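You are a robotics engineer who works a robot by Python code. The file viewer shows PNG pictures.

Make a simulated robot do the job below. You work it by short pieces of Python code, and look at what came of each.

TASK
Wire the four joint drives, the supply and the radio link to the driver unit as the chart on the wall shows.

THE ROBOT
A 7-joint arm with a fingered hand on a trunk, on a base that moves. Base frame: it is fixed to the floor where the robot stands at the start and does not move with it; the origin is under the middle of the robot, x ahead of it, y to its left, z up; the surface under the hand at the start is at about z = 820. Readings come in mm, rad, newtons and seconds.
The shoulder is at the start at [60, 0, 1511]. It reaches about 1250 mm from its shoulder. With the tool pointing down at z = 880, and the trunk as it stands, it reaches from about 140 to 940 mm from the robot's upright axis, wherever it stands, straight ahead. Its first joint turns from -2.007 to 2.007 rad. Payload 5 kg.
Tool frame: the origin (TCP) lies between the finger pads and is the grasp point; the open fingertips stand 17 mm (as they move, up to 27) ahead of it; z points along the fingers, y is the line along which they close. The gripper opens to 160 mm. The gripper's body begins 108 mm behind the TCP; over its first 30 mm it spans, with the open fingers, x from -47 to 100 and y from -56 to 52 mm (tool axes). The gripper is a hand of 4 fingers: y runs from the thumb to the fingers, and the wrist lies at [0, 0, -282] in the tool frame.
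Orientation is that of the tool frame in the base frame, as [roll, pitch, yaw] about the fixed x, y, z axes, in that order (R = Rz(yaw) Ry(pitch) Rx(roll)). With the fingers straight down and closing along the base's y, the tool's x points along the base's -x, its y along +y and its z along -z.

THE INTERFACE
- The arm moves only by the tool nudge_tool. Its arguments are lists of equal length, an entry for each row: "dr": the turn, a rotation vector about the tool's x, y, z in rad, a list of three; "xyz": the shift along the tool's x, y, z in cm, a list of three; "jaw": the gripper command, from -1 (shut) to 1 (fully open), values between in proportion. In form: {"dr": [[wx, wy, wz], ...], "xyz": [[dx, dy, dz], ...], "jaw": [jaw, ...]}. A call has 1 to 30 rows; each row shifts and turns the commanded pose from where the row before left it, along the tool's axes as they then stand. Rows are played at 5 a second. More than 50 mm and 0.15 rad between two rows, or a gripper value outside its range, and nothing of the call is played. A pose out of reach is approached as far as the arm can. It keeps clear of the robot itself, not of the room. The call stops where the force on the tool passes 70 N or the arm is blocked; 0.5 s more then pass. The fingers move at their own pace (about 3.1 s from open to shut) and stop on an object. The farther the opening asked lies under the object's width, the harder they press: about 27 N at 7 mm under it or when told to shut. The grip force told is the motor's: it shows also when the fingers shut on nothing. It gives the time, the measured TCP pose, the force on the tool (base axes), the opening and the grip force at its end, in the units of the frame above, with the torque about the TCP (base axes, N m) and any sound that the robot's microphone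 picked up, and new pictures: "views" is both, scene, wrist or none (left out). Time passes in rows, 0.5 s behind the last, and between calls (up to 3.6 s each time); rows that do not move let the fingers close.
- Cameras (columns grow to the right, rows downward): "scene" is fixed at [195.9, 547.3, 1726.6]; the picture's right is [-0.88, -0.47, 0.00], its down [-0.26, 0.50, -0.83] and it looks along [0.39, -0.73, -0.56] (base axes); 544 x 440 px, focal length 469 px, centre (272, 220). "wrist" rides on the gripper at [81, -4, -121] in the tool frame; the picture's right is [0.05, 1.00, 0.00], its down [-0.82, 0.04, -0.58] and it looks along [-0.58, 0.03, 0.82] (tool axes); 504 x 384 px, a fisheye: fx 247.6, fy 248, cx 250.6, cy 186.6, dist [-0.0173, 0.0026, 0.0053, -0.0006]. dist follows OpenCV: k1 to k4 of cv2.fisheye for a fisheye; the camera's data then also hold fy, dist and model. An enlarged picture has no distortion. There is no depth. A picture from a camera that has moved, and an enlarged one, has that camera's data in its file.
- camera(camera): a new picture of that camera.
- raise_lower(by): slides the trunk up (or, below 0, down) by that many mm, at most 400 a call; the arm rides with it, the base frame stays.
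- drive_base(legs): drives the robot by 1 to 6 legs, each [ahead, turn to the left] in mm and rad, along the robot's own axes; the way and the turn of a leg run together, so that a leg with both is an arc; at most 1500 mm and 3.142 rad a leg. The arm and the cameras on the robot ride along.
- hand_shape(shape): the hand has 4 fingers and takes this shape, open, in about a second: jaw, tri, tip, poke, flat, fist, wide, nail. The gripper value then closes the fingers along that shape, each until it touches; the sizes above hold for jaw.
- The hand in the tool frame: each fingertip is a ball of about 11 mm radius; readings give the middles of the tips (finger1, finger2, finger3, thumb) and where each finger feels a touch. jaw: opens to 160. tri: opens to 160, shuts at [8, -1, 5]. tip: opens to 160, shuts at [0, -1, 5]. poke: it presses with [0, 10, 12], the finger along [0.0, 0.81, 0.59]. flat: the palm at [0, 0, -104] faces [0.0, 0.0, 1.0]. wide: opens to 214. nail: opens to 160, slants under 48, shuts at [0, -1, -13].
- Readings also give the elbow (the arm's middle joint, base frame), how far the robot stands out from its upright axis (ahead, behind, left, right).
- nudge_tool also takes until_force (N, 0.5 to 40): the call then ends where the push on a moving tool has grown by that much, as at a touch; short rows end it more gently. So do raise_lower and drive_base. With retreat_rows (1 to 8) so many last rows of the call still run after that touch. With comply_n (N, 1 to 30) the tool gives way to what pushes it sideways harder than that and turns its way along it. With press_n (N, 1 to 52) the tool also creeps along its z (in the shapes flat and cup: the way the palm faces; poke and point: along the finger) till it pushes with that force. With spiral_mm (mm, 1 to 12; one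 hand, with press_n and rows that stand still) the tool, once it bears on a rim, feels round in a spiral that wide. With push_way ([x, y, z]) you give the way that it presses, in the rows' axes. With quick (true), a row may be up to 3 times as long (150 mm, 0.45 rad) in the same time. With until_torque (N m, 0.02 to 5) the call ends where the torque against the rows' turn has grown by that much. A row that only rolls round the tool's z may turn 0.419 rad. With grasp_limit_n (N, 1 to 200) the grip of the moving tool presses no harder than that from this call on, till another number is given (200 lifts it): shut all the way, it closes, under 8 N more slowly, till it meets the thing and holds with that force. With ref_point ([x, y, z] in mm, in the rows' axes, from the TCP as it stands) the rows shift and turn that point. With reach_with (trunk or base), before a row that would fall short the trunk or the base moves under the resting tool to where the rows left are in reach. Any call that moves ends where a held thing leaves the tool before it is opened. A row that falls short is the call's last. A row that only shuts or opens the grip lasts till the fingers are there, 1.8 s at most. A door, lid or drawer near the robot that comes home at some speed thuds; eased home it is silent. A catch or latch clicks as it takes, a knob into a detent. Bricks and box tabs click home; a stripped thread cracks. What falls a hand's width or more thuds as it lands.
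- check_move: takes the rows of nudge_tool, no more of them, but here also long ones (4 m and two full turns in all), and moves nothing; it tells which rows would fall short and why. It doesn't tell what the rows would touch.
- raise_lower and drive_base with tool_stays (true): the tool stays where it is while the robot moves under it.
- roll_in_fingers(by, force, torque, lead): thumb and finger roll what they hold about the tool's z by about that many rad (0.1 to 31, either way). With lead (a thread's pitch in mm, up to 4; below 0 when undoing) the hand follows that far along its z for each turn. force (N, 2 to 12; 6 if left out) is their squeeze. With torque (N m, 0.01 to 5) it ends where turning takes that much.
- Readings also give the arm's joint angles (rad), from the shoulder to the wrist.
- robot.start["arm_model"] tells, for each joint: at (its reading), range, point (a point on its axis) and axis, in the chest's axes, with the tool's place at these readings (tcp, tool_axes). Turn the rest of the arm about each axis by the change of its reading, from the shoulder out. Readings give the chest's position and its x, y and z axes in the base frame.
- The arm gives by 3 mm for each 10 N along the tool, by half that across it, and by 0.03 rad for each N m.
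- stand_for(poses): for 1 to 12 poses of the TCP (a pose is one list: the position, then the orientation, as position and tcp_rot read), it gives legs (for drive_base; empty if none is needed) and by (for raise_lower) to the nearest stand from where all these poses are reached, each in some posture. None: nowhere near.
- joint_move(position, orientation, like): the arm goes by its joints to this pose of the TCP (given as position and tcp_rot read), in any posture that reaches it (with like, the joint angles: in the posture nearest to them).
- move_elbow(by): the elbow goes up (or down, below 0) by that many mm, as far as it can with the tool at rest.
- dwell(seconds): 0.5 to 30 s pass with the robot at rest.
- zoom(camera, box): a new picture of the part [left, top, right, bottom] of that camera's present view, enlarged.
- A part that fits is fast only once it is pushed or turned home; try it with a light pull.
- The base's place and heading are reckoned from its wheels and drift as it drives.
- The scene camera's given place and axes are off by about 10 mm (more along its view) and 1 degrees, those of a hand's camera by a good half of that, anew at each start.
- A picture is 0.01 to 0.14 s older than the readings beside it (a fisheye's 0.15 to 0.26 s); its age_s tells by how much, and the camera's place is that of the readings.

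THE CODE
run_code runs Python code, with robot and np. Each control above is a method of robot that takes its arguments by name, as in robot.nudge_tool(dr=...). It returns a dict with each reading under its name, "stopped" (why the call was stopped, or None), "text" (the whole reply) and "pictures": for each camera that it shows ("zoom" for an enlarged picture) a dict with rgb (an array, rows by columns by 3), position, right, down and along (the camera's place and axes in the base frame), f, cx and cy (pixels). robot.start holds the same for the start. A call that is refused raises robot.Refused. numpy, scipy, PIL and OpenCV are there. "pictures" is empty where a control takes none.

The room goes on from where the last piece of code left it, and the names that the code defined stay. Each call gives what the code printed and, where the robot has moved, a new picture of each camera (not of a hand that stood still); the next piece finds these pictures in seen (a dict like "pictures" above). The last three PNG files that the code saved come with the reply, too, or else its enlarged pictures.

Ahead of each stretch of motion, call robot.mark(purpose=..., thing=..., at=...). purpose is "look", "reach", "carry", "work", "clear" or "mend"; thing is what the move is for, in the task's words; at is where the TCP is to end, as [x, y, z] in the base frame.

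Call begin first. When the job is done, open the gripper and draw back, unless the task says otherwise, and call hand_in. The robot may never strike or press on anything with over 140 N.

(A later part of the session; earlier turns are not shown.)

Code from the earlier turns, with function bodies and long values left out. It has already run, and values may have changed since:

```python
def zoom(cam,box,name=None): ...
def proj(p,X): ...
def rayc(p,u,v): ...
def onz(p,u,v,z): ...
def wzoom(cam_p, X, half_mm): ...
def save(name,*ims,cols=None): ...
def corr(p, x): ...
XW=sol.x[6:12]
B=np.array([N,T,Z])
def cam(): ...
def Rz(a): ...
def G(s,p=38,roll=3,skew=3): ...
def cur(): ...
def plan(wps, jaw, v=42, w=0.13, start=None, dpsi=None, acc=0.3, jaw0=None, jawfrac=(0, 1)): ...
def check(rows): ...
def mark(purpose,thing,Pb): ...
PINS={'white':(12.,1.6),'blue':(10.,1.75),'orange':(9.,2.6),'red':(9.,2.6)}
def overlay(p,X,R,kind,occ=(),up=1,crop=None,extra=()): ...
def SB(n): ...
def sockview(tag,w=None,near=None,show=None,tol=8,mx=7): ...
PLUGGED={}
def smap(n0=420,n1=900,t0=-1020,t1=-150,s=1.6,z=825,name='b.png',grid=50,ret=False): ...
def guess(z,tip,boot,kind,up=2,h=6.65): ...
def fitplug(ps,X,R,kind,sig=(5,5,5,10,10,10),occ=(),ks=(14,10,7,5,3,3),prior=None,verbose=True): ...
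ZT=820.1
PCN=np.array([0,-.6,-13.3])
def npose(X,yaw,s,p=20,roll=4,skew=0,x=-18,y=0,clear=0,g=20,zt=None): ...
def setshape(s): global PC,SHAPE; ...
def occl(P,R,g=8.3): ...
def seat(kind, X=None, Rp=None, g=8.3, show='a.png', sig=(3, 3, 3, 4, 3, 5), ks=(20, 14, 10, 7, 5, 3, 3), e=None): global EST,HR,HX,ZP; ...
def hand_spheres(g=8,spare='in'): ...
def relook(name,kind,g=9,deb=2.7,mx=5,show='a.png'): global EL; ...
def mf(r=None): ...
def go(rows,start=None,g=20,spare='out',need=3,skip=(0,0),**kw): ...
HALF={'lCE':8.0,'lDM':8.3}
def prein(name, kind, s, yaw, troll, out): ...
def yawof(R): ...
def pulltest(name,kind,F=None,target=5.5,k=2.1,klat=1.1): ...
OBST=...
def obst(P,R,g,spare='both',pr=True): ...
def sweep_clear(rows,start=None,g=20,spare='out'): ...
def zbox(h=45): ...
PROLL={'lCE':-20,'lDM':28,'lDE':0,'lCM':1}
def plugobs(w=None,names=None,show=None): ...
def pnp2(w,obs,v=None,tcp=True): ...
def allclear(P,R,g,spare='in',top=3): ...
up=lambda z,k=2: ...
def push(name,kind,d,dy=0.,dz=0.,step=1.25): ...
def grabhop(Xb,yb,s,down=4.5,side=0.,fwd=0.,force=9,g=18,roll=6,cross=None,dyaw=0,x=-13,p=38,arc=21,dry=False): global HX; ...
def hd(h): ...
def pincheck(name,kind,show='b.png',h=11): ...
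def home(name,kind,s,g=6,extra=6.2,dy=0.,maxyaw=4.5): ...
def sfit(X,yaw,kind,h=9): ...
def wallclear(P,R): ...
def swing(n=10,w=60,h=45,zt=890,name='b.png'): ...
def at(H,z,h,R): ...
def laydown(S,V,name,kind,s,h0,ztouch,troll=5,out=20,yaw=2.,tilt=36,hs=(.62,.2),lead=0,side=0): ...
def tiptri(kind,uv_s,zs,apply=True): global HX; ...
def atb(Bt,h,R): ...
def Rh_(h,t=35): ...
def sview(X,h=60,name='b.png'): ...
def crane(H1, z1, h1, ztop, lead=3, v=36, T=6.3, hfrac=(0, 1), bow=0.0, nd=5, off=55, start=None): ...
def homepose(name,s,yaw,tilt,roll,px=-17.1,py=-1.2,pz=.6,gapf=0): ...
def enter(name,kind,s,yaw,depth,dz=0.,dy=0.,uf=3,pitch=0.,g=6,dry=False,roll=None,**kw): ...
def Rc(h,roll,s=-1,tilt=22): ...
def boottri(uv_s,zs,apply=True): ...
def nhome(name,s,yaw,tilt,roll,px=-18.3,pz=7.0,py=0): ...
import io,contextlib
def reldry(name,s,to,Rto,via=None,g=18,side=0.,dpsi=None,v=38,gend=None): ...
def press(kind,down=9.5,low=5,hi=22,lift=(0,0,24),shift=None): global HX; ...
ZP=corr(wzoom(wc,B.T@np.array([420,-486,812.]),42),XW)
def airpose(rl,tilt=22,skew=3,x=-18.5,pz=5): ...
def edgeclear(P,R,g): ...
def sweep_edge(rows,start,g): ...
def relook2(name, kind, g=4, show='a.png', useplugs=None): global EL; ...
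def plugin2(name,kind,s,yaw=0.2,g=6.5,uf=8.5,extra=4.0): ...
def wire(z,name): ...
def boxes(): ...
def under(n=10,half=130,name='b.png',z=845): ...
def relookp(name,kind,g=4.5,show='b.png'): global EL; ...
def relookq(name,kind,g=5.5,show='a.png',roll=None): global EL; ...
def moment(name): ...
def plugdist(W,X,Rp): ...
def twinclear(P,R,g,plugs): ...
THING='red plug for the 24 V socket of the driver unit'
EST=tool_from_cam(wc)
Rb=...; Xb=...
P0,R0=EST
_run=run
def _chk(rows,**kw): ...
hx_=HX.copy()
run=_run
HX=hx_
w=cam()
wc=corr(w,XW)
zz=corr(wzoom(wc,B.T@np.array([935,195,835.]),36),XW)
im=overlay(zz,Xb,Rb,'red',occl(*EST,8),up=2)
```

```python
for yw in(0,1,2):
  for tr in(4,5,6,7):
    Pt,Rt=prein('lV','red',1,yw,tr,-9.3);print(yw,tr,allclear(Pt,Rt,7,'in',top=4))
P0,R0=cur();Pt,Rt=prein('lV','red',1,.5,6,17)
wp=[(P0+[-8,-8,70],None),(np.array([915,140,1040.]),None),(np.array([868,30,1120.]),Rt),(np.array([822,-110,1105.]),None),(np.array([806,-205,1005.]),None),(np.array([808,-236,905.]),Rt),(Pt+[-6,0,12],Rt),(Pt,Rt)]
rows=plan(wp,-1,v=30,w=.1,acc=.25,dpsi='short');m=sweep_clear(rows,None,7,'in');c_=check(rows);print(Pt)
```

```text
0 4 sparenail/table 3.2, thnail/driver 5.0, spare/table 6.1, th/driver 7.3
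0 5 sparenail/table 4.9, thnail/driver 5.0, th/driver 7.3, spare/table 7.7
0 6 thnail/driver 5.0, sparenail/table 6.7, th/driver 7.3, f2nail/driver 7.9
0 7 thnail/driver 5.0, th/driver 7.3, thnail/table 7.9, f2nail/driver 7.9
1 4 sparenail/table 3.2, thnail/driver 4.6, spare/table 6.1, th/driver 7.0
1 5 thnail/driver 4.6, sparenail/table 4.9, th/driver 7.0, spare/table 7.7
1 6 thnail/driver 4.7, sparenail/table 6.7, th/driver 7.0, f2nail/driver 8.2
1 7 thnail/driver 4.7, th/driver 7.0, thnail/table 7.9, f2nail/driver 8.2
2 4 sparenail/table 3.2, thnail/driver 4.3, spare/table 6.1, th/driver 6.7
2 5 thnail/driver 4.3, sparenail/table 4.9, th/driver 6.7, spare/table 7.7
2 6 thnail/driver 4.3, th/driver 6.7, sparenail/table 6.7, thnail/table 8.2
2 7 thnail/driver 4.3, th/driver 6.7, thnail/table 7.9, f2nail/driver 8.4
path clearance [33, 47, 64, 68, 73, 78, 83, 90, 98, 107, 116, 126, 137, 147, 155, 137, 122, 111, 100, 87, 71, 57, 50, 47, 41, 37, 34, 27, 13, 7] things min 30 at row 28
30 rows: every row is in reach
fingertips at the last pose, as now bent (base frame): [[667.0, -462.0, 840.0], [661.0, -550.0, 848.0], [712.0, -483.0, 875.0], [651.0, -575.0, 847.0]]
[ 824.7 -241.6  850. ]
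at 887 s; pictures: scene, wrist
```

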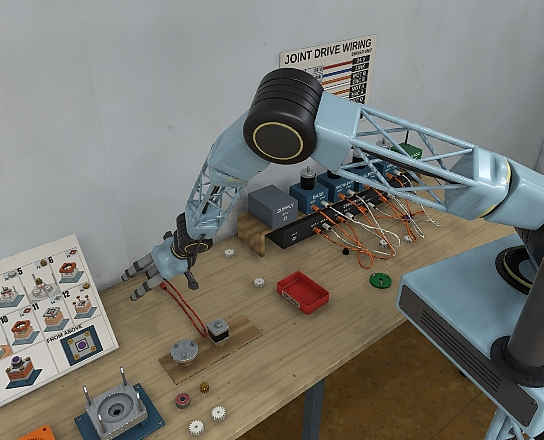

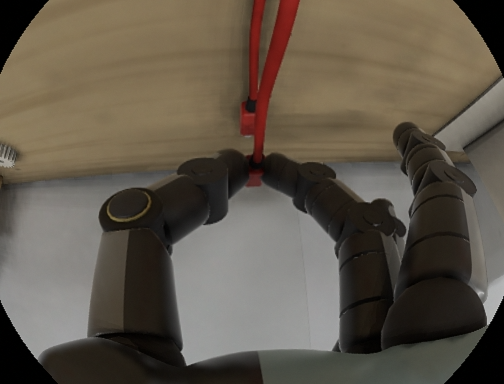

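```python
Pt,Rt=prein('lV','red',1,.5,6.5,17);Pt=Pt+[0,0,1.5]
wp=[(P0+[-8,-8,70],None),(np.array([915,140,1040.]),None),(np.array([868,30,1120.]),Rt),(np.array([822,-110,1105.]),None),(np.array([806,-205,1005.]),None),(np.array([808,-234,905.]),Rt),(Pt+[-6,0,12],Rt),(Pt,Rt)]
rows=plan(wp,-1,v=30.5,w=.1,acc=.25,dpsi='short')
mark('carry',THING,Pt);r=go(rows,g=7,spare='in',need=4)
F0=mf();X,Rp=relook('lV','red',g=7,deb=0);zs=pincheck('lV','red',show='b.png');smap(560,1040,-400,320,s=1.8,name='c.png')
```

```text
path clearance [33, 48, 64, 69, 73, 78, 84, 92, 100, 110, 120, 130, 141, 151, 146, 129, 115, 105, 92, 76, 61, 51, 50, 43, 39, 34, 30, 16, 9] things min 31 at row 27
t 893.5 P [ 826.4 -241.3  851.1] psi 2.0 F [ 0.1  0.6 -0.1] gap 7.3 12.9 q [-0.39  1.03 -0.38  2.1   2.53  0.72  2.26] ch 1291.5 stopped: None
   > touch: [-, [0.7, 6.2, 5.3], -, [0.6, -5.9, 3.7]]
   > joints allow a turn about the tool's z of: [1.396, -3.142]
   mean F (bench) [ 0.1  0.6 -0.1]
pnp ['uV'] cost 1.7 shift [ 0.7 -1.3 -1.1] turn [ 0.12 -0.18  0.06]
plug [ 852.7 -240.3  845.2] rpy [-0.2 -1.   0.1] | pinch in plug axes [-20.4  -1.5   1.4] tool y in plug axes (skew,roll) 3.7 6.8 tilt 34.2 | tool [ 829.2 -241.9  850.6]
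tip-socket [-12.2  -0.1   1.1] face gap 21.7
at 893 s; pictures: scene, wrist, a.png, b.png, c.png
```

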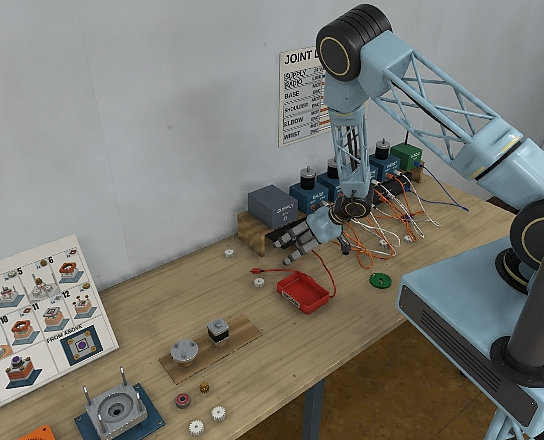

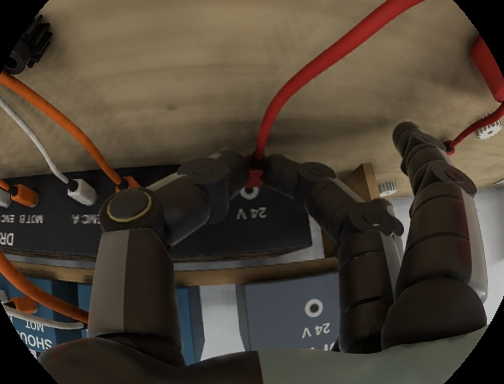

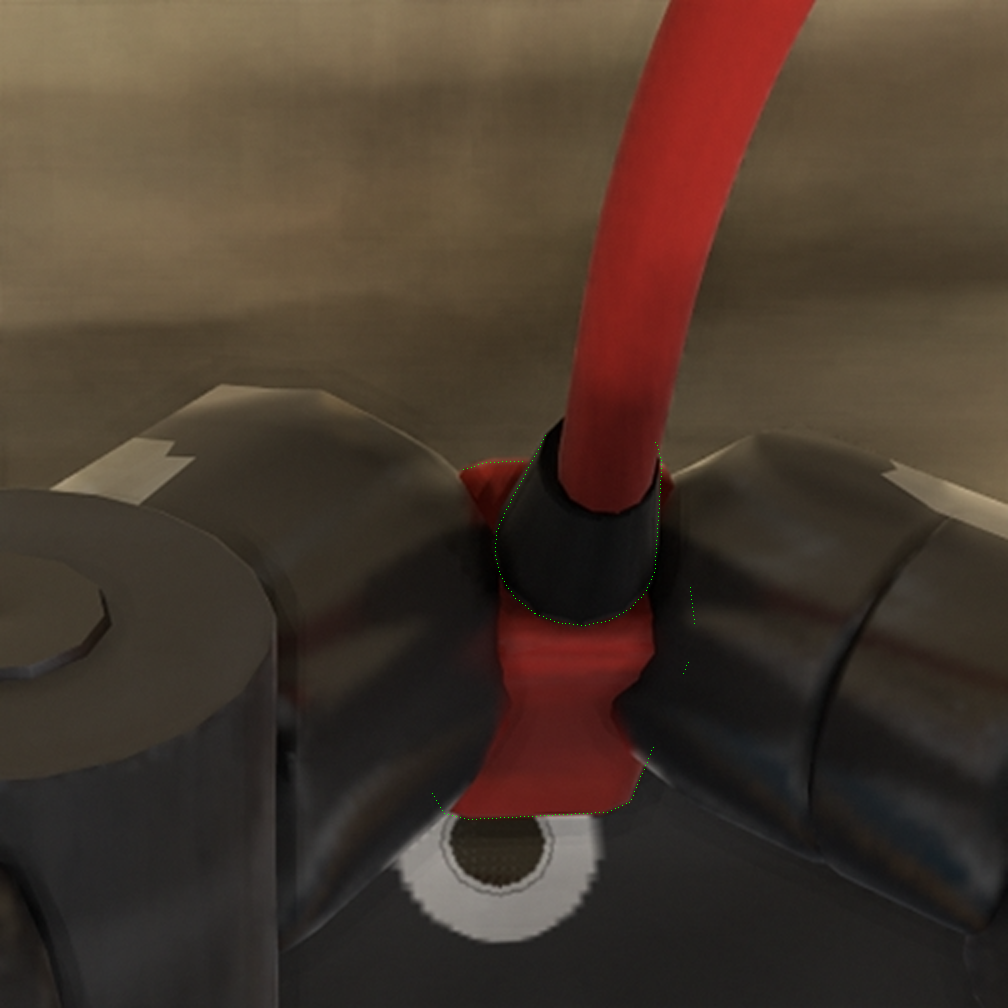

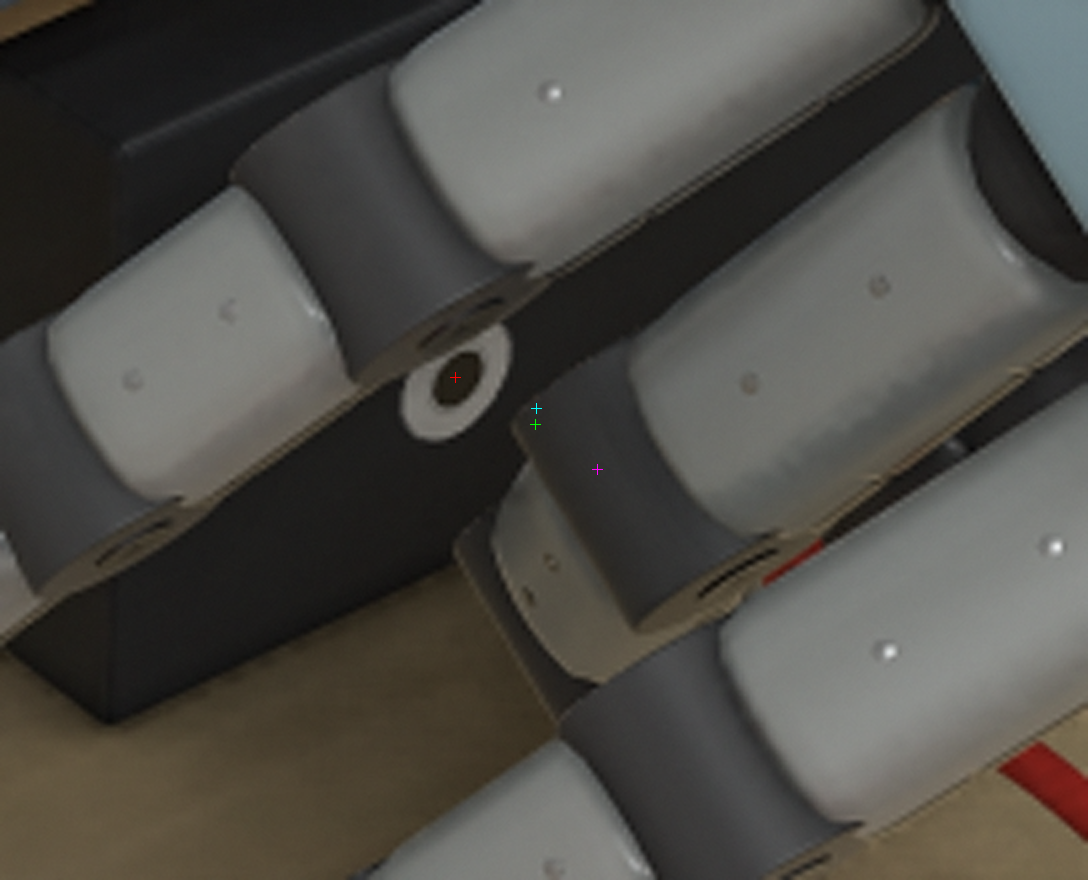

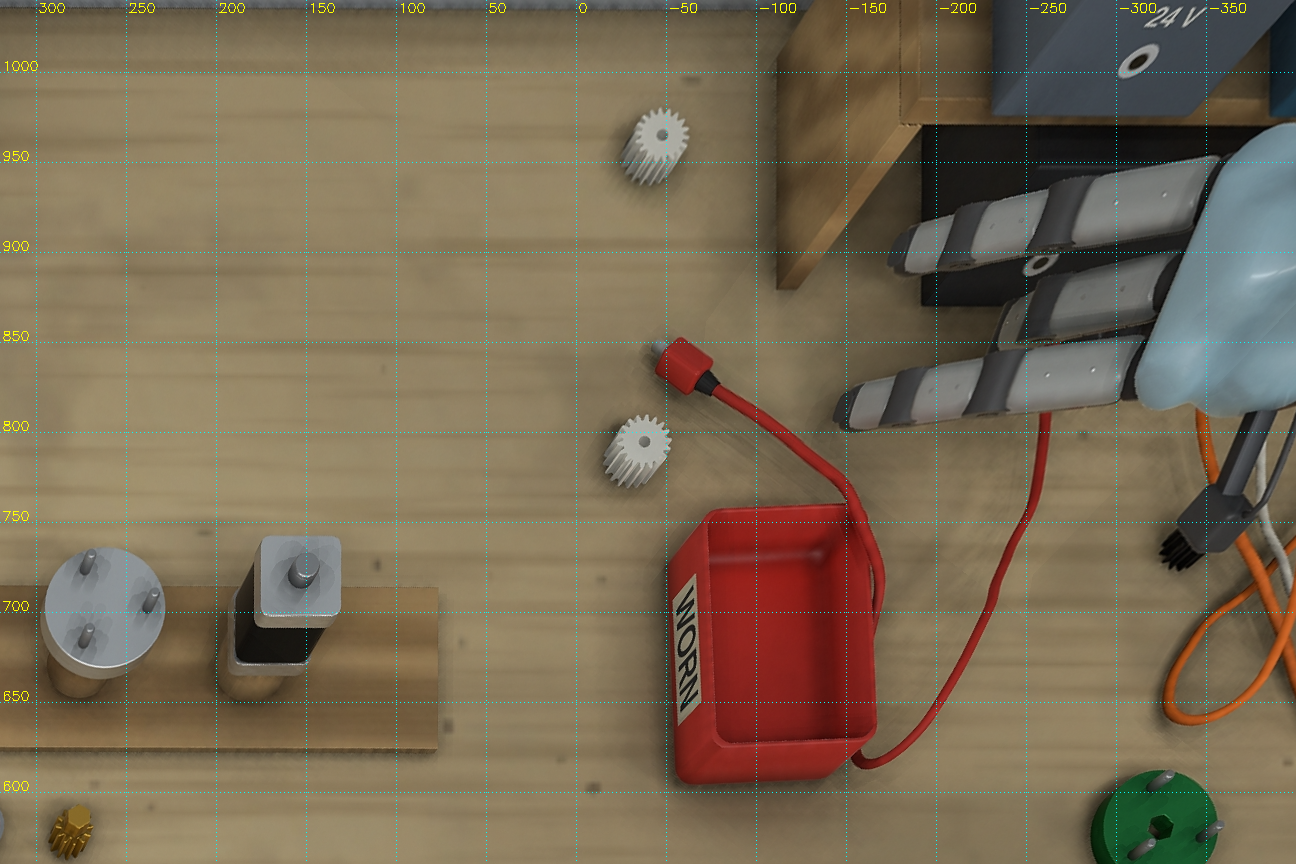

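```python
w,obs=plugobs()
v=sockview('lV',w=w,near='lV',mx=3);z0=zoom('wrist',zbox());v['obs']['lV']=rayc(z0,497.5/2,841.5/2)
EL=pnp2(w,obs,v)
X,Rp=seat('red',g=7,sig=(2,2,1.5,3,2,6),e=EL,show='a.png',ks=(8,6,4,3,3));print('tip-socket',X+9.5*Rp[:,0]-SB('lV'),SB('lV'),cur()[0])
print(proj(ZP,B.T@SB('lV'))*2, proj(ZP,B.T@(X+9.5*Rp[:,0]))*2)
enter('lV','red',1,.2,6.5,g=7,dry=True)
```

```text
lAE [4.2 0.5 0.9] [-0.7 -0.9  0.4]
pnp2 ['lAE'] ['lV', 'uV'] cost 2.9 shift [-0.7 -2.  -1.5] turn [ 0.06 -0.13  0.05]
plug [ 851.3 -240.9  844.9] rpy [-0.5 -1.1  0.1] | pinch in plug axes [-20.3  -1.5   1.4] tool y in plug axes (skew,roll) 3.8 7.1 tilt 34.3 | tool [ 827.9 -242.5  850.3]
tip-socket [-13.7  -0.7   0.8] [ 874.4 -240.1  844.3] [ 826.4 -241.3  851.1]
[497.1 840.7] [508.2 785.8]
at the mouth: thnail/driver 7.9, thnail/table 8.1, sparenail/table 8.4, th/driver 10.1 | home: thnail/driver 4.9, th/driver 7.1, thnail/table 8.1
at 893 s; pictures: a.png
```

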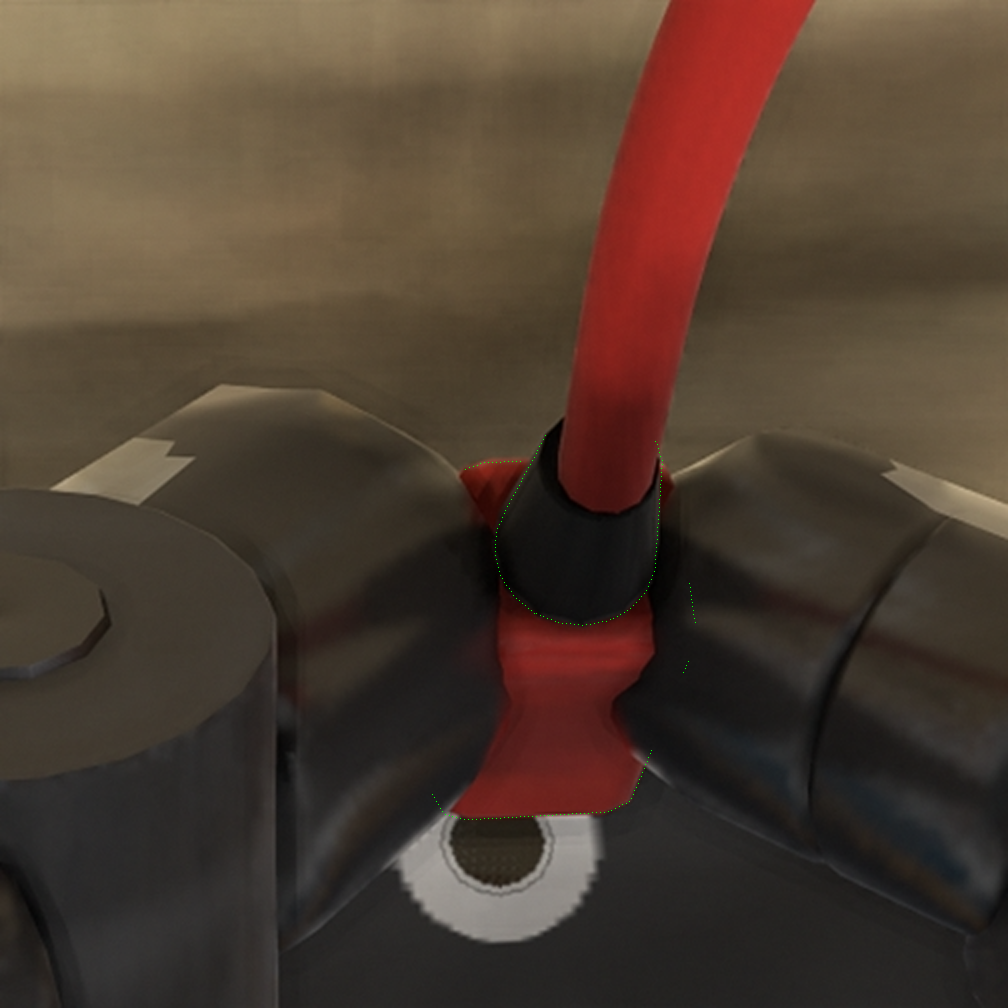

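```python
r=enter('lV','red',1,.2,6.5,uf=8.5,g=7);moment('lV')
def relookv(name,kind,g=7,show='a.png'):
    global EL
    with contextlib.redirect_stdout(io.StringIO()): w,obs=plugobs()
    v=sockview(name,w=w,near=name,mx=3);EL=pnp2(w,obs,v)
    X,Rp=seat(kind,g=g,sig=(2,2,.6,2,1,6),e=EL,show=show,ks=(14,10,7,5,3,3));print('tip-socket',X+PINS[kind][0]*Rp[:,0]-SB(name),'face',X-SB(name));return X,Rp
X,Rp=relookv('lV','red')
```

```text
at the mouth: thnail/driver 7.9, thnail/table 8.1, sparenail/table 8.4, th/driver 10.1 | home: thnail/driver 4.9, th/driver 7.1, thnail/table 8.1
t 896.6 P [ 845.2 -240.2  852.1] psi 1.9 F [-5.1  0.  -0.8] gap 7.4 27.1 q [-0.37  1.02 -0.35  2.05  2.48  0.66  2.3 ] ch 1291.4 stopped: None
   > mean force: [-4.67, 2.07, -0.15]
   > touch: [-, [0.0, 6.6, 5.0], -, [-0.2, -6.8, 4.5]]
   > joints allow a turn about the tool's z of: [1.396, -3.316]
   mean F (bench) [-5.1 -0.  -0.1]
   wedge: f2 x 0 z 8 deg (r 4.4) | th x -4 z 15 deg (r 7.9)
   moment at mouth [-12. -13.  39.]
pnp2 ['lAE', 'lAM'] ['uV'] cost 1.6 shift [-0.  -0.1 -0.6] turn [ 0.07 -0.06  0.04]
plug [ 868.7 -240.1  844.6] rpy [0.3 1.2 0.1] | pinch in plug axes [-19.7  -1.6   1. ] tool y in plug axes (skew,roll) 3.9 6.3 tilt 35.4 | tool [ 846.1 -241.8  850.4]
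tip-socket [3.8 0.1 0. ] face [-5.7  0.1  0.2]
at 897 s; pictures: scene, wrist, a.png
```

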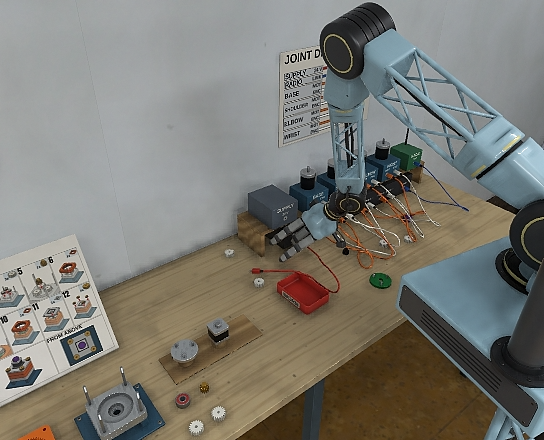

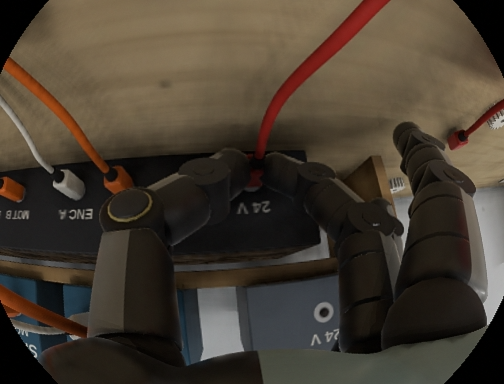

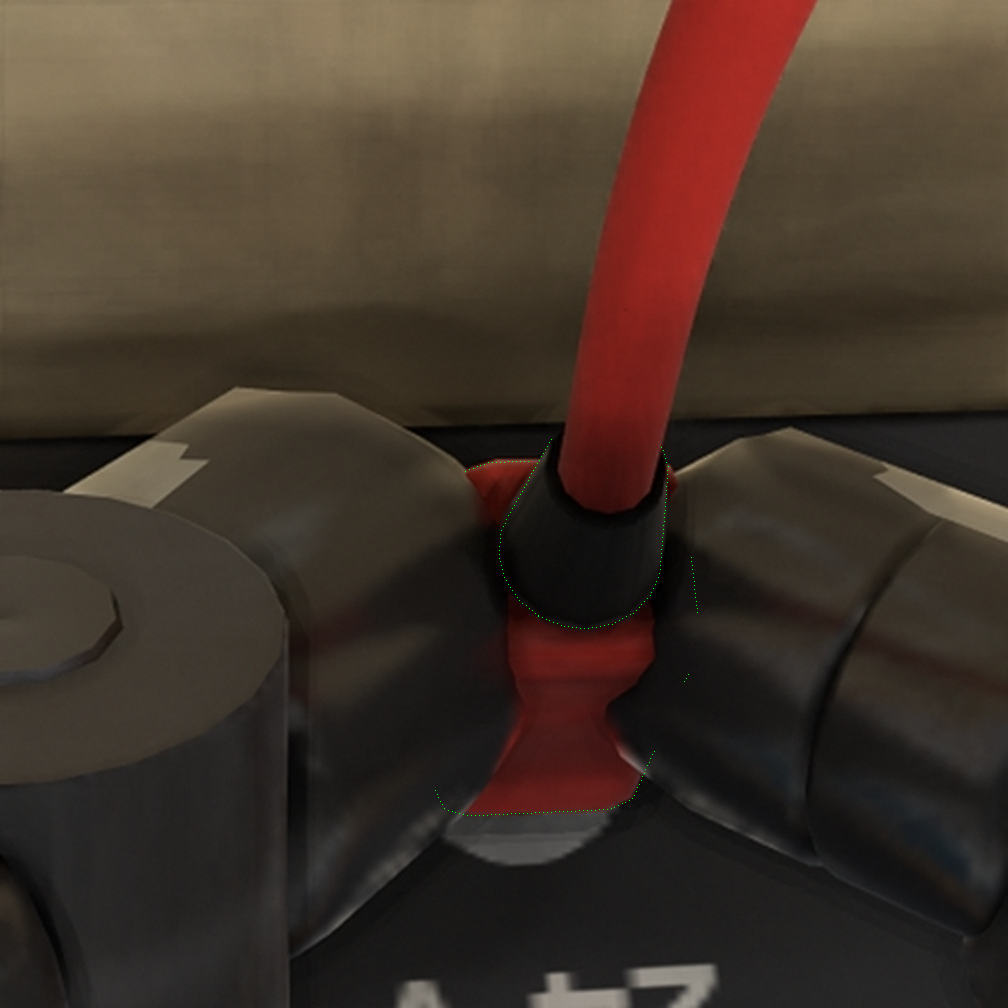

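```python
r,F=push('lV','red',5.7+4.3,dy=-.2,dz=-.3);moment('lV')
X,Rp=relookv('lV','red',show='b.png')
if 'snap' in r['text'] or 'click' in r['text']: F=pulltest('lV','red',F=F-F0*[0,1,1],target=4.5,klat=2.2)
```

```text
t 898.9 P [ 852.1 -240.9  850.9] psi 1.9 F [-12.    1.   -0.7] gap 7.4 27.3 q [-0.36  1.02 -0.34  2.03  2.46  0.64  2.31] ch 1291.4 stopped: None
   > mean force: [-10.5, 5.78, -0.35]
   > touch: [-, [-0.2, 7.5, 5.9], -, [0.1, -6.4, 3.8]]
   > joints allow a turn about the tool's z of: [1.396, -3.316]
   > heard: snap
   mean F (bench) [-11.9   0.9  -0.3]
   moment at mouth [ -8. -40. -21.]
pnp2 ['lAE', 'lAM'] ['uV'] cost 1.0 shift [ 0.2 -0.7 -0.8] turn [ 0.04 -0.08 -0.01]
plug [ 874.2 -240.1  844.6] rpy [0.9 1.7 0.2] | pinch in plug axes [-18.7  -1.7   0.8] tool y in plug axes (skew,roll) 4.0 5.7 tilt 35.7 | tool [ 852.5 -242.   850.3]
tip-socket [ 9.2  0.1 -0. ] face [-0.3  0.   0.3]
t 900.2 P [ 851.2 -239.9  851.9] psi 1.9 F [ 3.2 -1.1 -0.8] gap 7.0 27.3 q [-0.36  1.02 -0.34  2.04  2.48  0.65  2.3 ] ch 1291.4 stopped: None
   > mean force: [2.35, -1.99, -0.54]
   > touch: [-, [0.2, 7.6, 5.0], -, [0.1, -6.0, 3.8]]
   > joints allow a turn about the tool's z of: [1.396, -3.316]
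   mean F (bench) [ 3.  -0.8 -0.5]
at 900 s; pictures: scene, wrist, b.png, a.png
```

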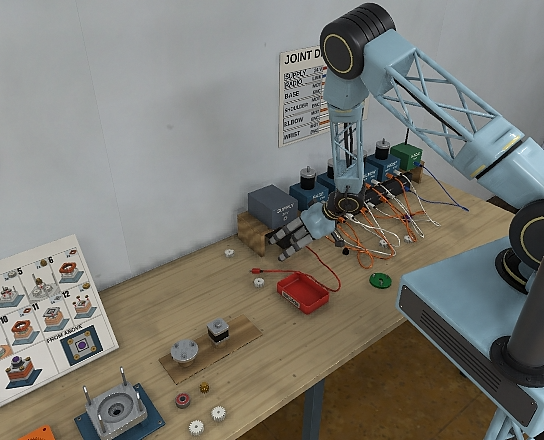

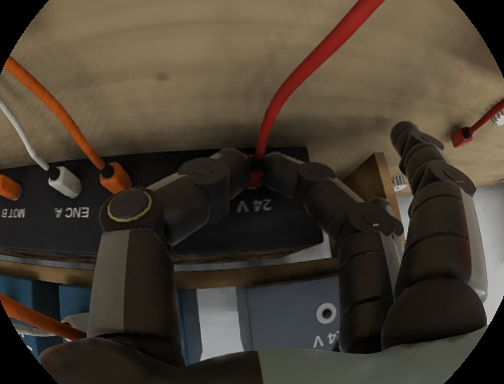

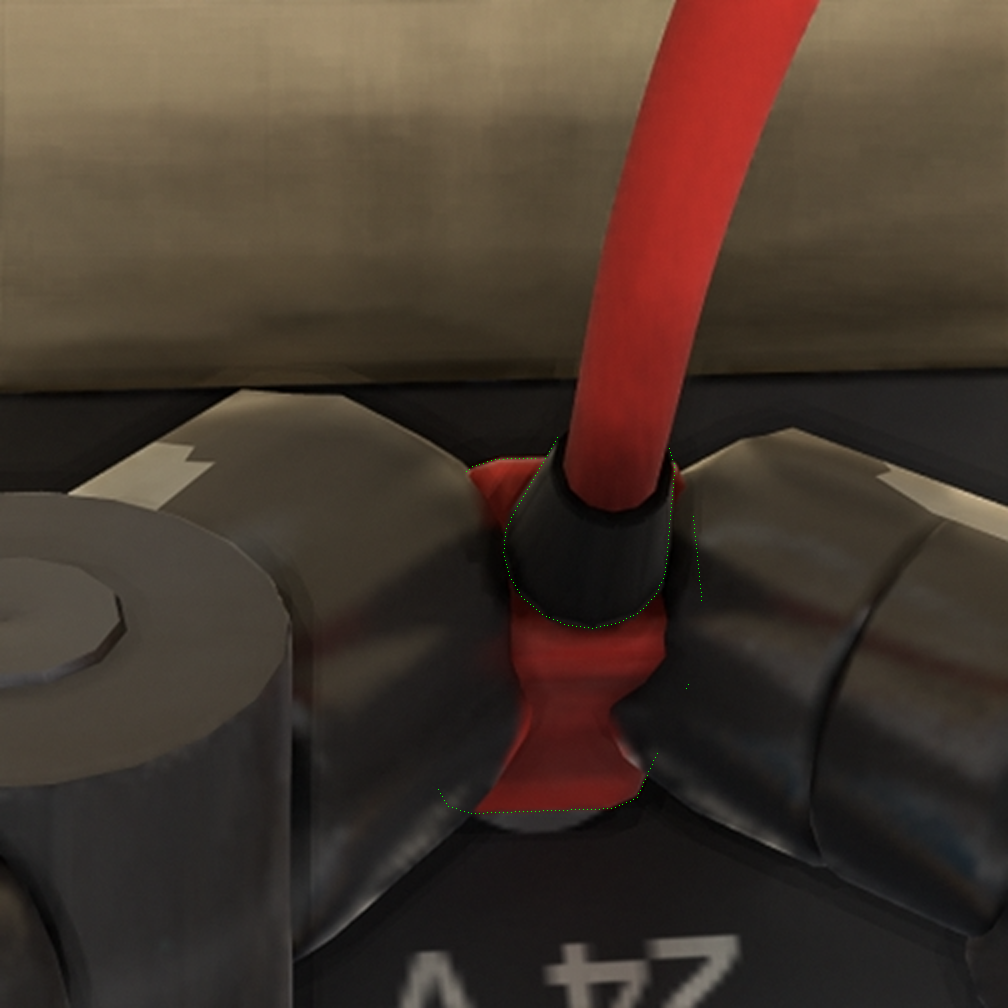

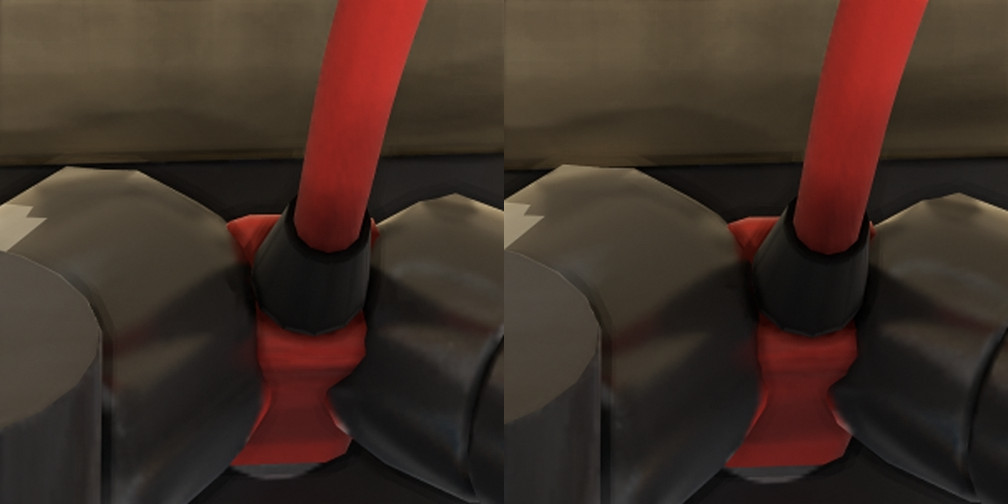

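```python
PLUGGED['lV']='red';HALF['lV']=6.8;PROLL['lV']=1
zs=sview([838,-58,826],9,'a.png');zs2=sview([760,-110,830],38,'b.png')
w=cam();wc=corr(corr(w,XW),EL);zw=corr(corr(wzoom(wc,B.T@np.array([832,-62,828.]),45),XW),EL);save('c.png',up(zw))
```

```text
at 900 s; pictures: a.png, b.png, c.png
```

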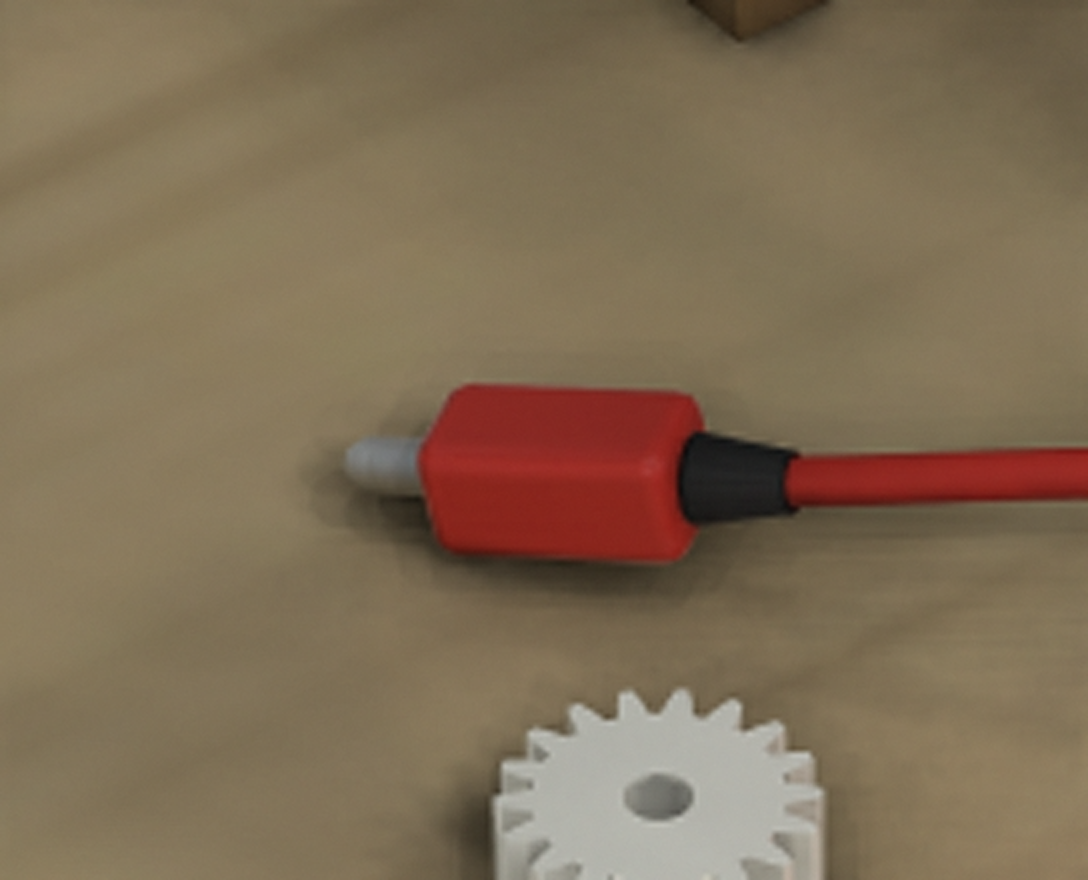

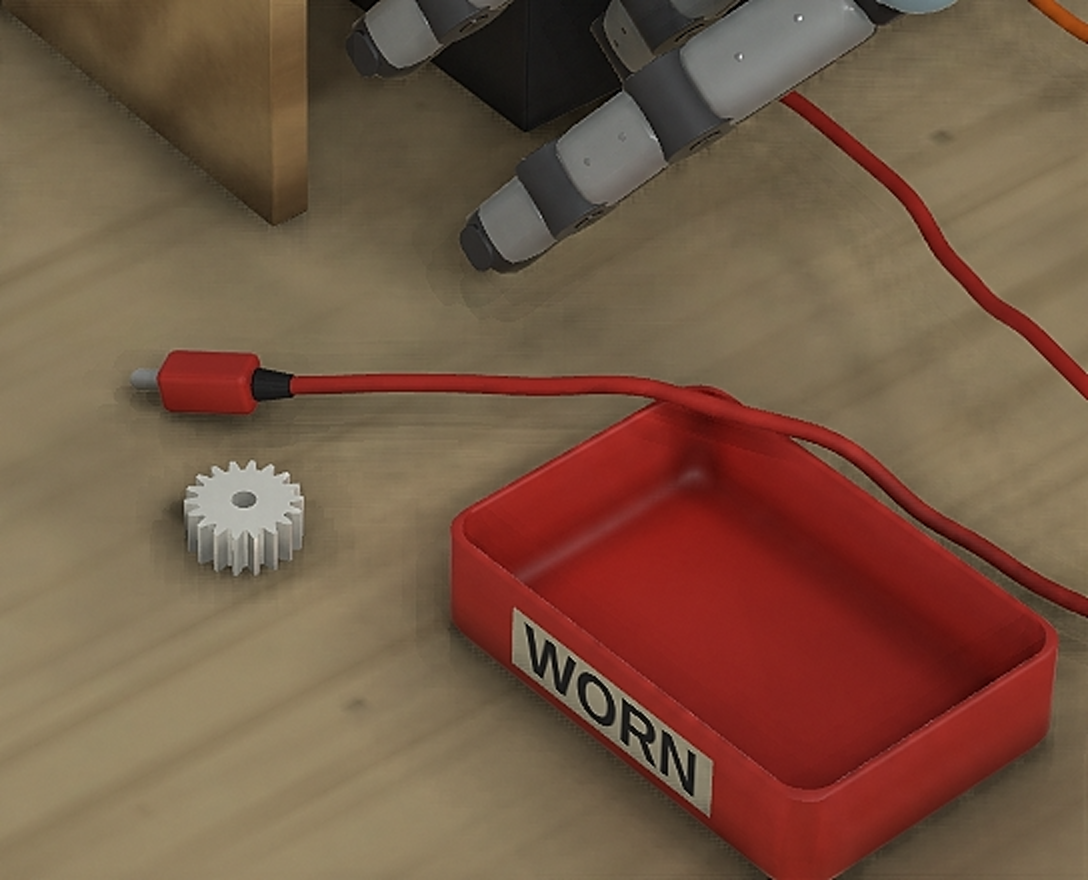

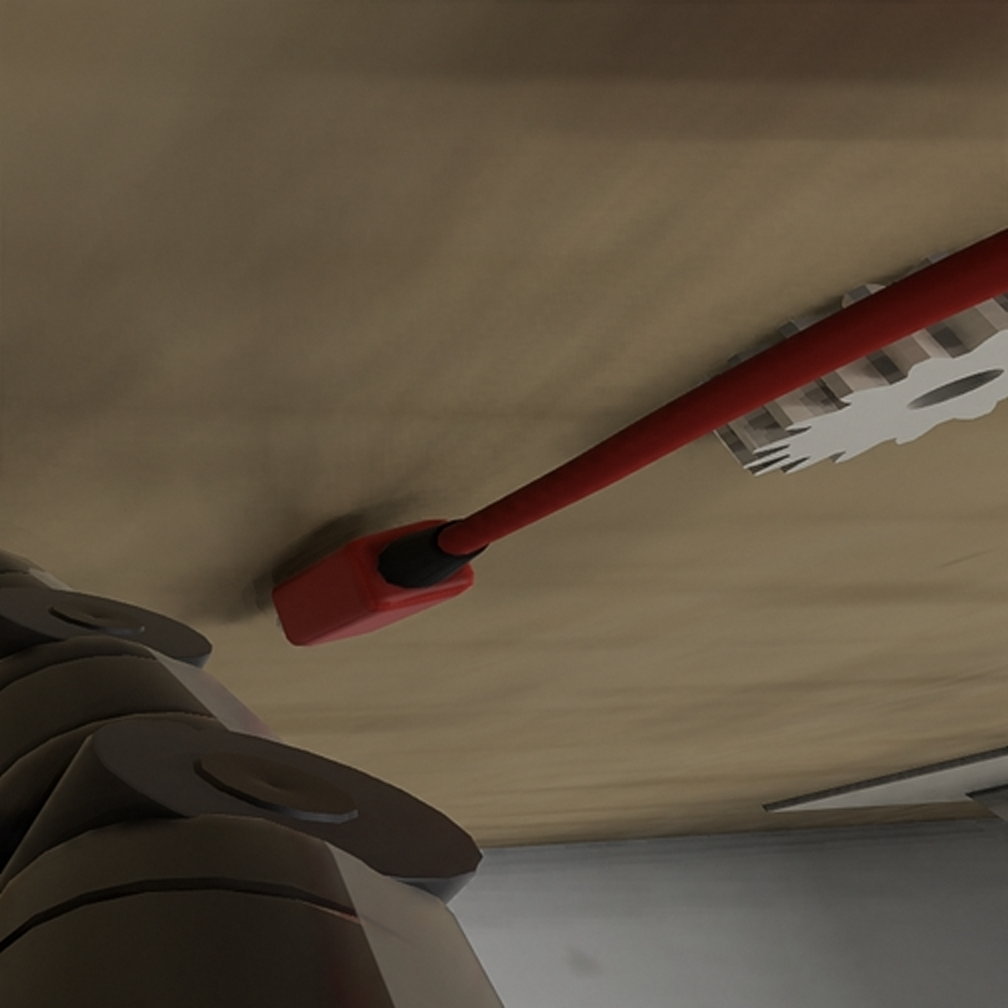

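```python
Xg,Rg=guess(zs,(350,462),(797,483),'red');print(Xg,yawof(Rg))
Xf,Rf=fitplug([zs],Xg,Rg,'red',sig=(5,5,1,10,5,6),ks=(28,20,14,10,7,5,3,3))
Xf2,Rf2=fitplug([zs,zw],Xf,Rf,'red',sig=(5,5,2,10,5,6),ks=(28,20,14,10,7,5,3,3))
save('a.png',overlay(zs,Xf2,Rf2,'red'),overlay(zw,Xf2,Rf2,'red'))
for h in(12,15): print('gear top centre',h,B@onz(zs,658/2,797/2,ZT+h),np.linalg.norm(onz(zs,823/2,797/2,ZT+h)-onz(zs,494/2,797/2,ZT+h)))
print('gear bottom front',B@onz(zs2,244/2,574/2,ZT),'leg',B@onz(zs,742/2,40/2,ZT),B@onz(zs2,273/2,224/2,ZT),B@onz(zs2,307/2,210/2,ZT))
print('tray corners',[np.round(B@onz(zs2,u/2,v/2,ZT+32)) for u,v in((455,520),(705,385),(1055,635),(810,803))])
```

```text
[844.8 -47.2 826.8] 48.07290637422096
plug [845.8 -50.3 824.2] rpy [ 9.3 10.1 36. ] rms 0.24 sd [0.94 0.68 0.96 1.14 0.45 0.62]
plug [845.1 -50.  824.8] rpy [ 8.9 10.8 35.1] rms 0.24 sd [0.09 0.08 0.08 1.08 0.27 0.42]
gear top centre 12 [788.3 -32.9 832.1] 29.86728718186948
gear top centre 15 [785.6 -30.8 835.1] 29.76774046524313
gear bottom front [776.9 -24.2 820.1] leg [ 884.5 -115.3  820.1] [ 885.4 -115.5  820.1] [ 884.6 -126.6  820.1]
tray corners [array([732., -55., 852.]), array([ 734., -137.,  852.]), array([ 612., -143.,  852.]), array([606., -59., 852.])]
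at 900 s; pictures: a.png
```

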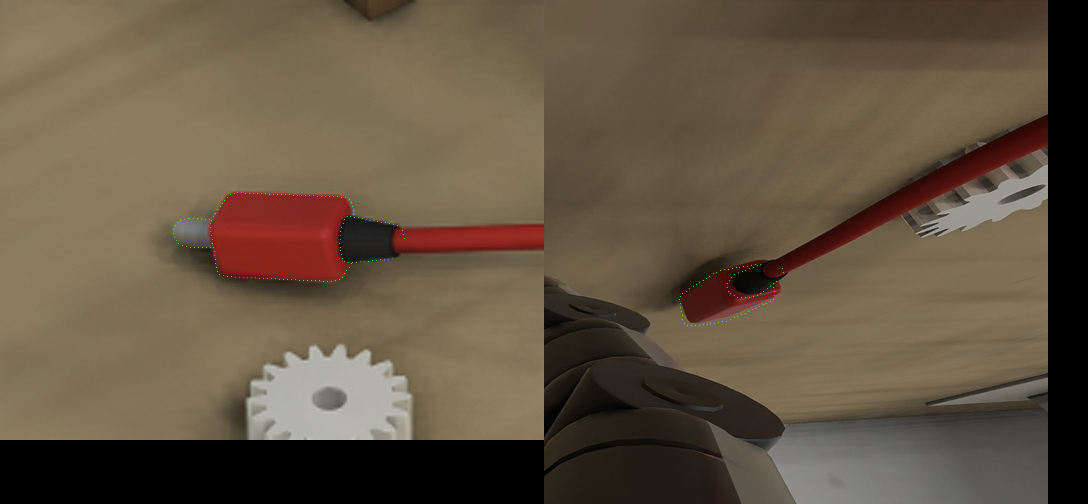

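```python
OBST['gear3']=(787,-32,15.3,14.5)
# refit with the face resting on the bench
Xf,Rf=fitplug([zs],Xf2+[-2,1.5,2.5],Rf2,'red',sig=(5,5,.3,6,4,6),ks=(20,14,10,7,5,3,3),prior=(Xf2+[-2,1.5,2.5],Rf2))
save('a.png',overlay(zs,Xf,Rf,'red',up=2))
setshape('nail')
for p_ in(14,20):
 for sk in(3,-4,-10):
  for ro in(4,7,10):
    P,R=npose(Xf,yawof(Rf),1,p=p_,roll=ro,skew=sk,x=-18.5,clear=-.5,g=20)
    C,rr,nm=hand_spheres(20,'both');print(p_,sk,ro,'gear %.1f'%obst(P,R,20,'both',pr=False),'|',allclear(P,R,20,'out',top=6))
setshape('tip')
```

```text
plug [842.7 -48.2 827.3] rpy [ 9.7 10.7 35.3] rms 0.18 sd [0.3  0.22 0.3  1.11 0.37 0.62]
14 3 4 gear -4.3 | th/table -0.4, thnail/table 0.5, f2nail/table 0.9, th/legL 5.0, th/shelf 21.2, palm/shelf 26.5
14 3 7 gear -2.0 | th/table -0.4, thnail/table 1.1, f2nail/table 2.9, th/legL 4.0, th/shelf 20.0, palm/shelf 21.4
14 3 10 gear 0.5 | th/table -0.4, thnail/table 1.7, th/legL 3.2, f2nail/table 4.9, palm/shelf 16.4, palm/legL 16.4
14 -4 4 gear -2.4 | th/table -0.4, thnail/table 0.5, f2nail/table 0.9, th/legL 12.8, th/shelf 27.0, palm/shelf 27.8
14 -4 7 gear 0.1 | th/table -0.4, thnail/table 1.1, f2nail/table 2.9, th/legL 12.0, palm/shelf 23.1, palm/legL 23.1
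14 -4 10 gear 2.2 | th/table -0.4, thnail/table 1.7, f2nail/table 4.9, th/legL 11.3, palm/shelf 18.6, palm/legL 18.6
14 -10 4 gear 0.4 | th/table -0.4, thnail/table 0.5, f2nail/table 0.9, th/legL 19.9, palm/shelf 29.7, palm/legL 29.7
14 -10 7 gear 2.5 | th/table -0.4, thnail/table 1.1, f2nail/table 2.9, th/legL 19.3, palm/shelf 25.4, palm/legL 25.4
14 -10 10 gear 4.3 | th/table -0.4, thnail/table 1.7, f2nail/table 4.9, th/legL 18.8, palm/shelf 21.5, palm/legL 21.5
20 3 4 gear -4.5 | th/table -0.4, thnail/table 0.1, f2nail/table 0.7, spare/table 2.6, th/legL 8.0, th/shelf 25.4
20 3 7 gear -2.2 | th/table -0.4, thnail/table 0.7, f2nail/table 2.7, th/legL 7.1, palm/shelf 25.0, palm/legL 25.0
20 3 10 gear 0.3 | th/table -0.4, thnail/table 1.3, f2nail/table 4.7, th/legL 6.3, palm/shelf 20.5, palm/legL 20.5
20 -4 4 gear -2.9 | th/table -0.4, thnail/table 0.1, f2nail/table 0.7, spare/table 2.6, th/legL 16.1, th/shelf 31.6
20 -4 7 gear -0.2 | th/table -0.4, thnail/table 0.7, f2nail/table 2.7, th/legL 15.3, palm/shelf 28.9, palm/legL 28.9
20 -4 10 gear 2.0 | th/table -0.4, thnail/table 1.3, f2nail/table 4.7, th/legL 14.7, palm/shelf 24.9, palm/legL 24.9
20 -10 4 gear -0.1 | th/table -0.4, thnail/table 0.1, f2nail/table 0.7, spare/table 2.6, th/legL 23.4, palm/shelf 36.4
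20 -10 7 gear 2.1 | th/table -0.4, thnail/table 0.7, f2nail/table 2.7, th/legL 22.8, palm/shelf 32.7, palm/legL 32.7
20 -10 10 gear 4.1 | th/table -0.4, thnail/table 1.3, f2nail/table 4.7, th/legL 22.4, palm/shelf 29.3, palm/legL 29.3
at 900 s; pictures: a.png
```

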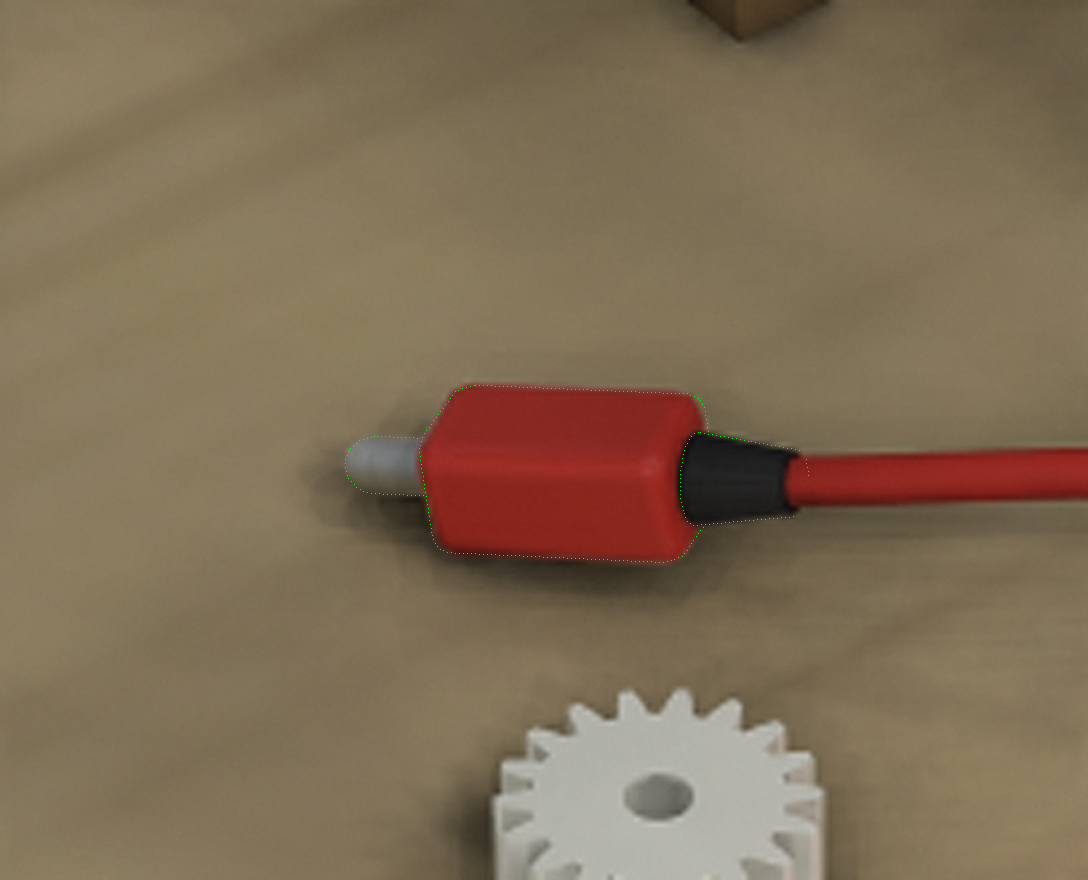

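```python
setshape('nail')
def npose2(X,Rp,p,roll,skew,x=-18.5,y=-.3,z=6.5):
    R=Rz(yawof(Rp))@G(1,p,roll,skew);return X+Rp@np.array([x,y,z])-R@PCN,R
for sk in(-3,-6,-9):
  for ro in(10,12):
    P,R=npose2(Xf,Rf,14,ro,sk);print(sk,ro,np.round(P,1),'gear %.1f'%obst(P,R,20,'both',pr=False),'|',allclear(P,R,20,'out',top=5),'|',twinclear(P,R,20,dict(R2=(Xf,Rf))))
setshape('tip')
P0,R0=cur();to=np.array([752,-160,985.]);Rto=Rz(14)@G(1,22,9,0)
rows=reldry('lV',1,to,Rto,via=[(P0+[-38,2,55],None)],g=18,dpsi='short',v=32)
print(allclear(P0,R0,18,'out',top=5))
```

```text
-3 10 [830.8 -55.1 824.3] gear 4.6 | th/table 1.4, thnail/table 3.5, f2nail/table 6.7, th/legL 8.1, palm/shelf 17.8 | th/R2 3.8, f2/R2 4.1, thnail/R2 4.7, f2nail/R2 6.0
-3 12 [830.6 -54.7 824.4] gear 5.6 | th/table 0.6, thnail/table 3.1, th/legL 7.7, palm/shelf 14.3, palm/legL 14.3 | th/R2 3.7, f2/R2 4.2, thnail/R2 4.4, f2nail/R2 6.3
-6 10 [831.  -55.1 824.3] gear 5.6 | th/table 1.4, thnail/table 3.5, f2nail/table 6.7, th/legL 11.7, palm/shelf 19.0 | th/R2 3.7, f2/R2 4.1, thnail/R2 4.5, f2nail/R2 5.5
-6 12 [830.8 -54.8 824.4] gear 6.5 | th/table 0.6, thnail/table 3.1, th/legL 11.4, palm/shelf 15.7, palm/legL 15.7 | th/R2 3.6, thnail/R2 4.1, f2/R2 4.2, f2nail/R2 5.8
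-9 10 [831.2 -55.2 824.3] gear 6.6 | th/table 1.4, thnail/table 3.5, f2nail/table 6.7, th/legL 15.5, palm/shelf 20.4 | th/R2 3.5, f2/R2 4.0, thnail/R2 4.2, f2nail/R2 5.0
-9 12 [831.  -54.8 824.4] gear 7.5 | th/table 0.6, thnail/table 3.1, th/legL 15.2, palm/shelf 17.3, palm/legL 17.3 | th/R2 3.5, thnail/R2 3.8, f2/R2 4.1, f2nail/R2 5.3
path clearance [2, 2, 5, 7, 16, 34, 57, 82, 94, 100, 102] things min 52 at row 0
11 rows: every row is in reach
fingertips at the last pose, as now bent (base frame): [[610.0, -357.0, 984.0], [622.0, -445.0, 982.0], [664.0, -372.0, 1006.0], [617.0, -469.0, 980.0]]
th/PlV 1.6, f2/PlV 3.8, thnail/driver 4.4, th/BlV 5.7, th/driver 6.5
at 900 s; pictures: scene, wrist
```

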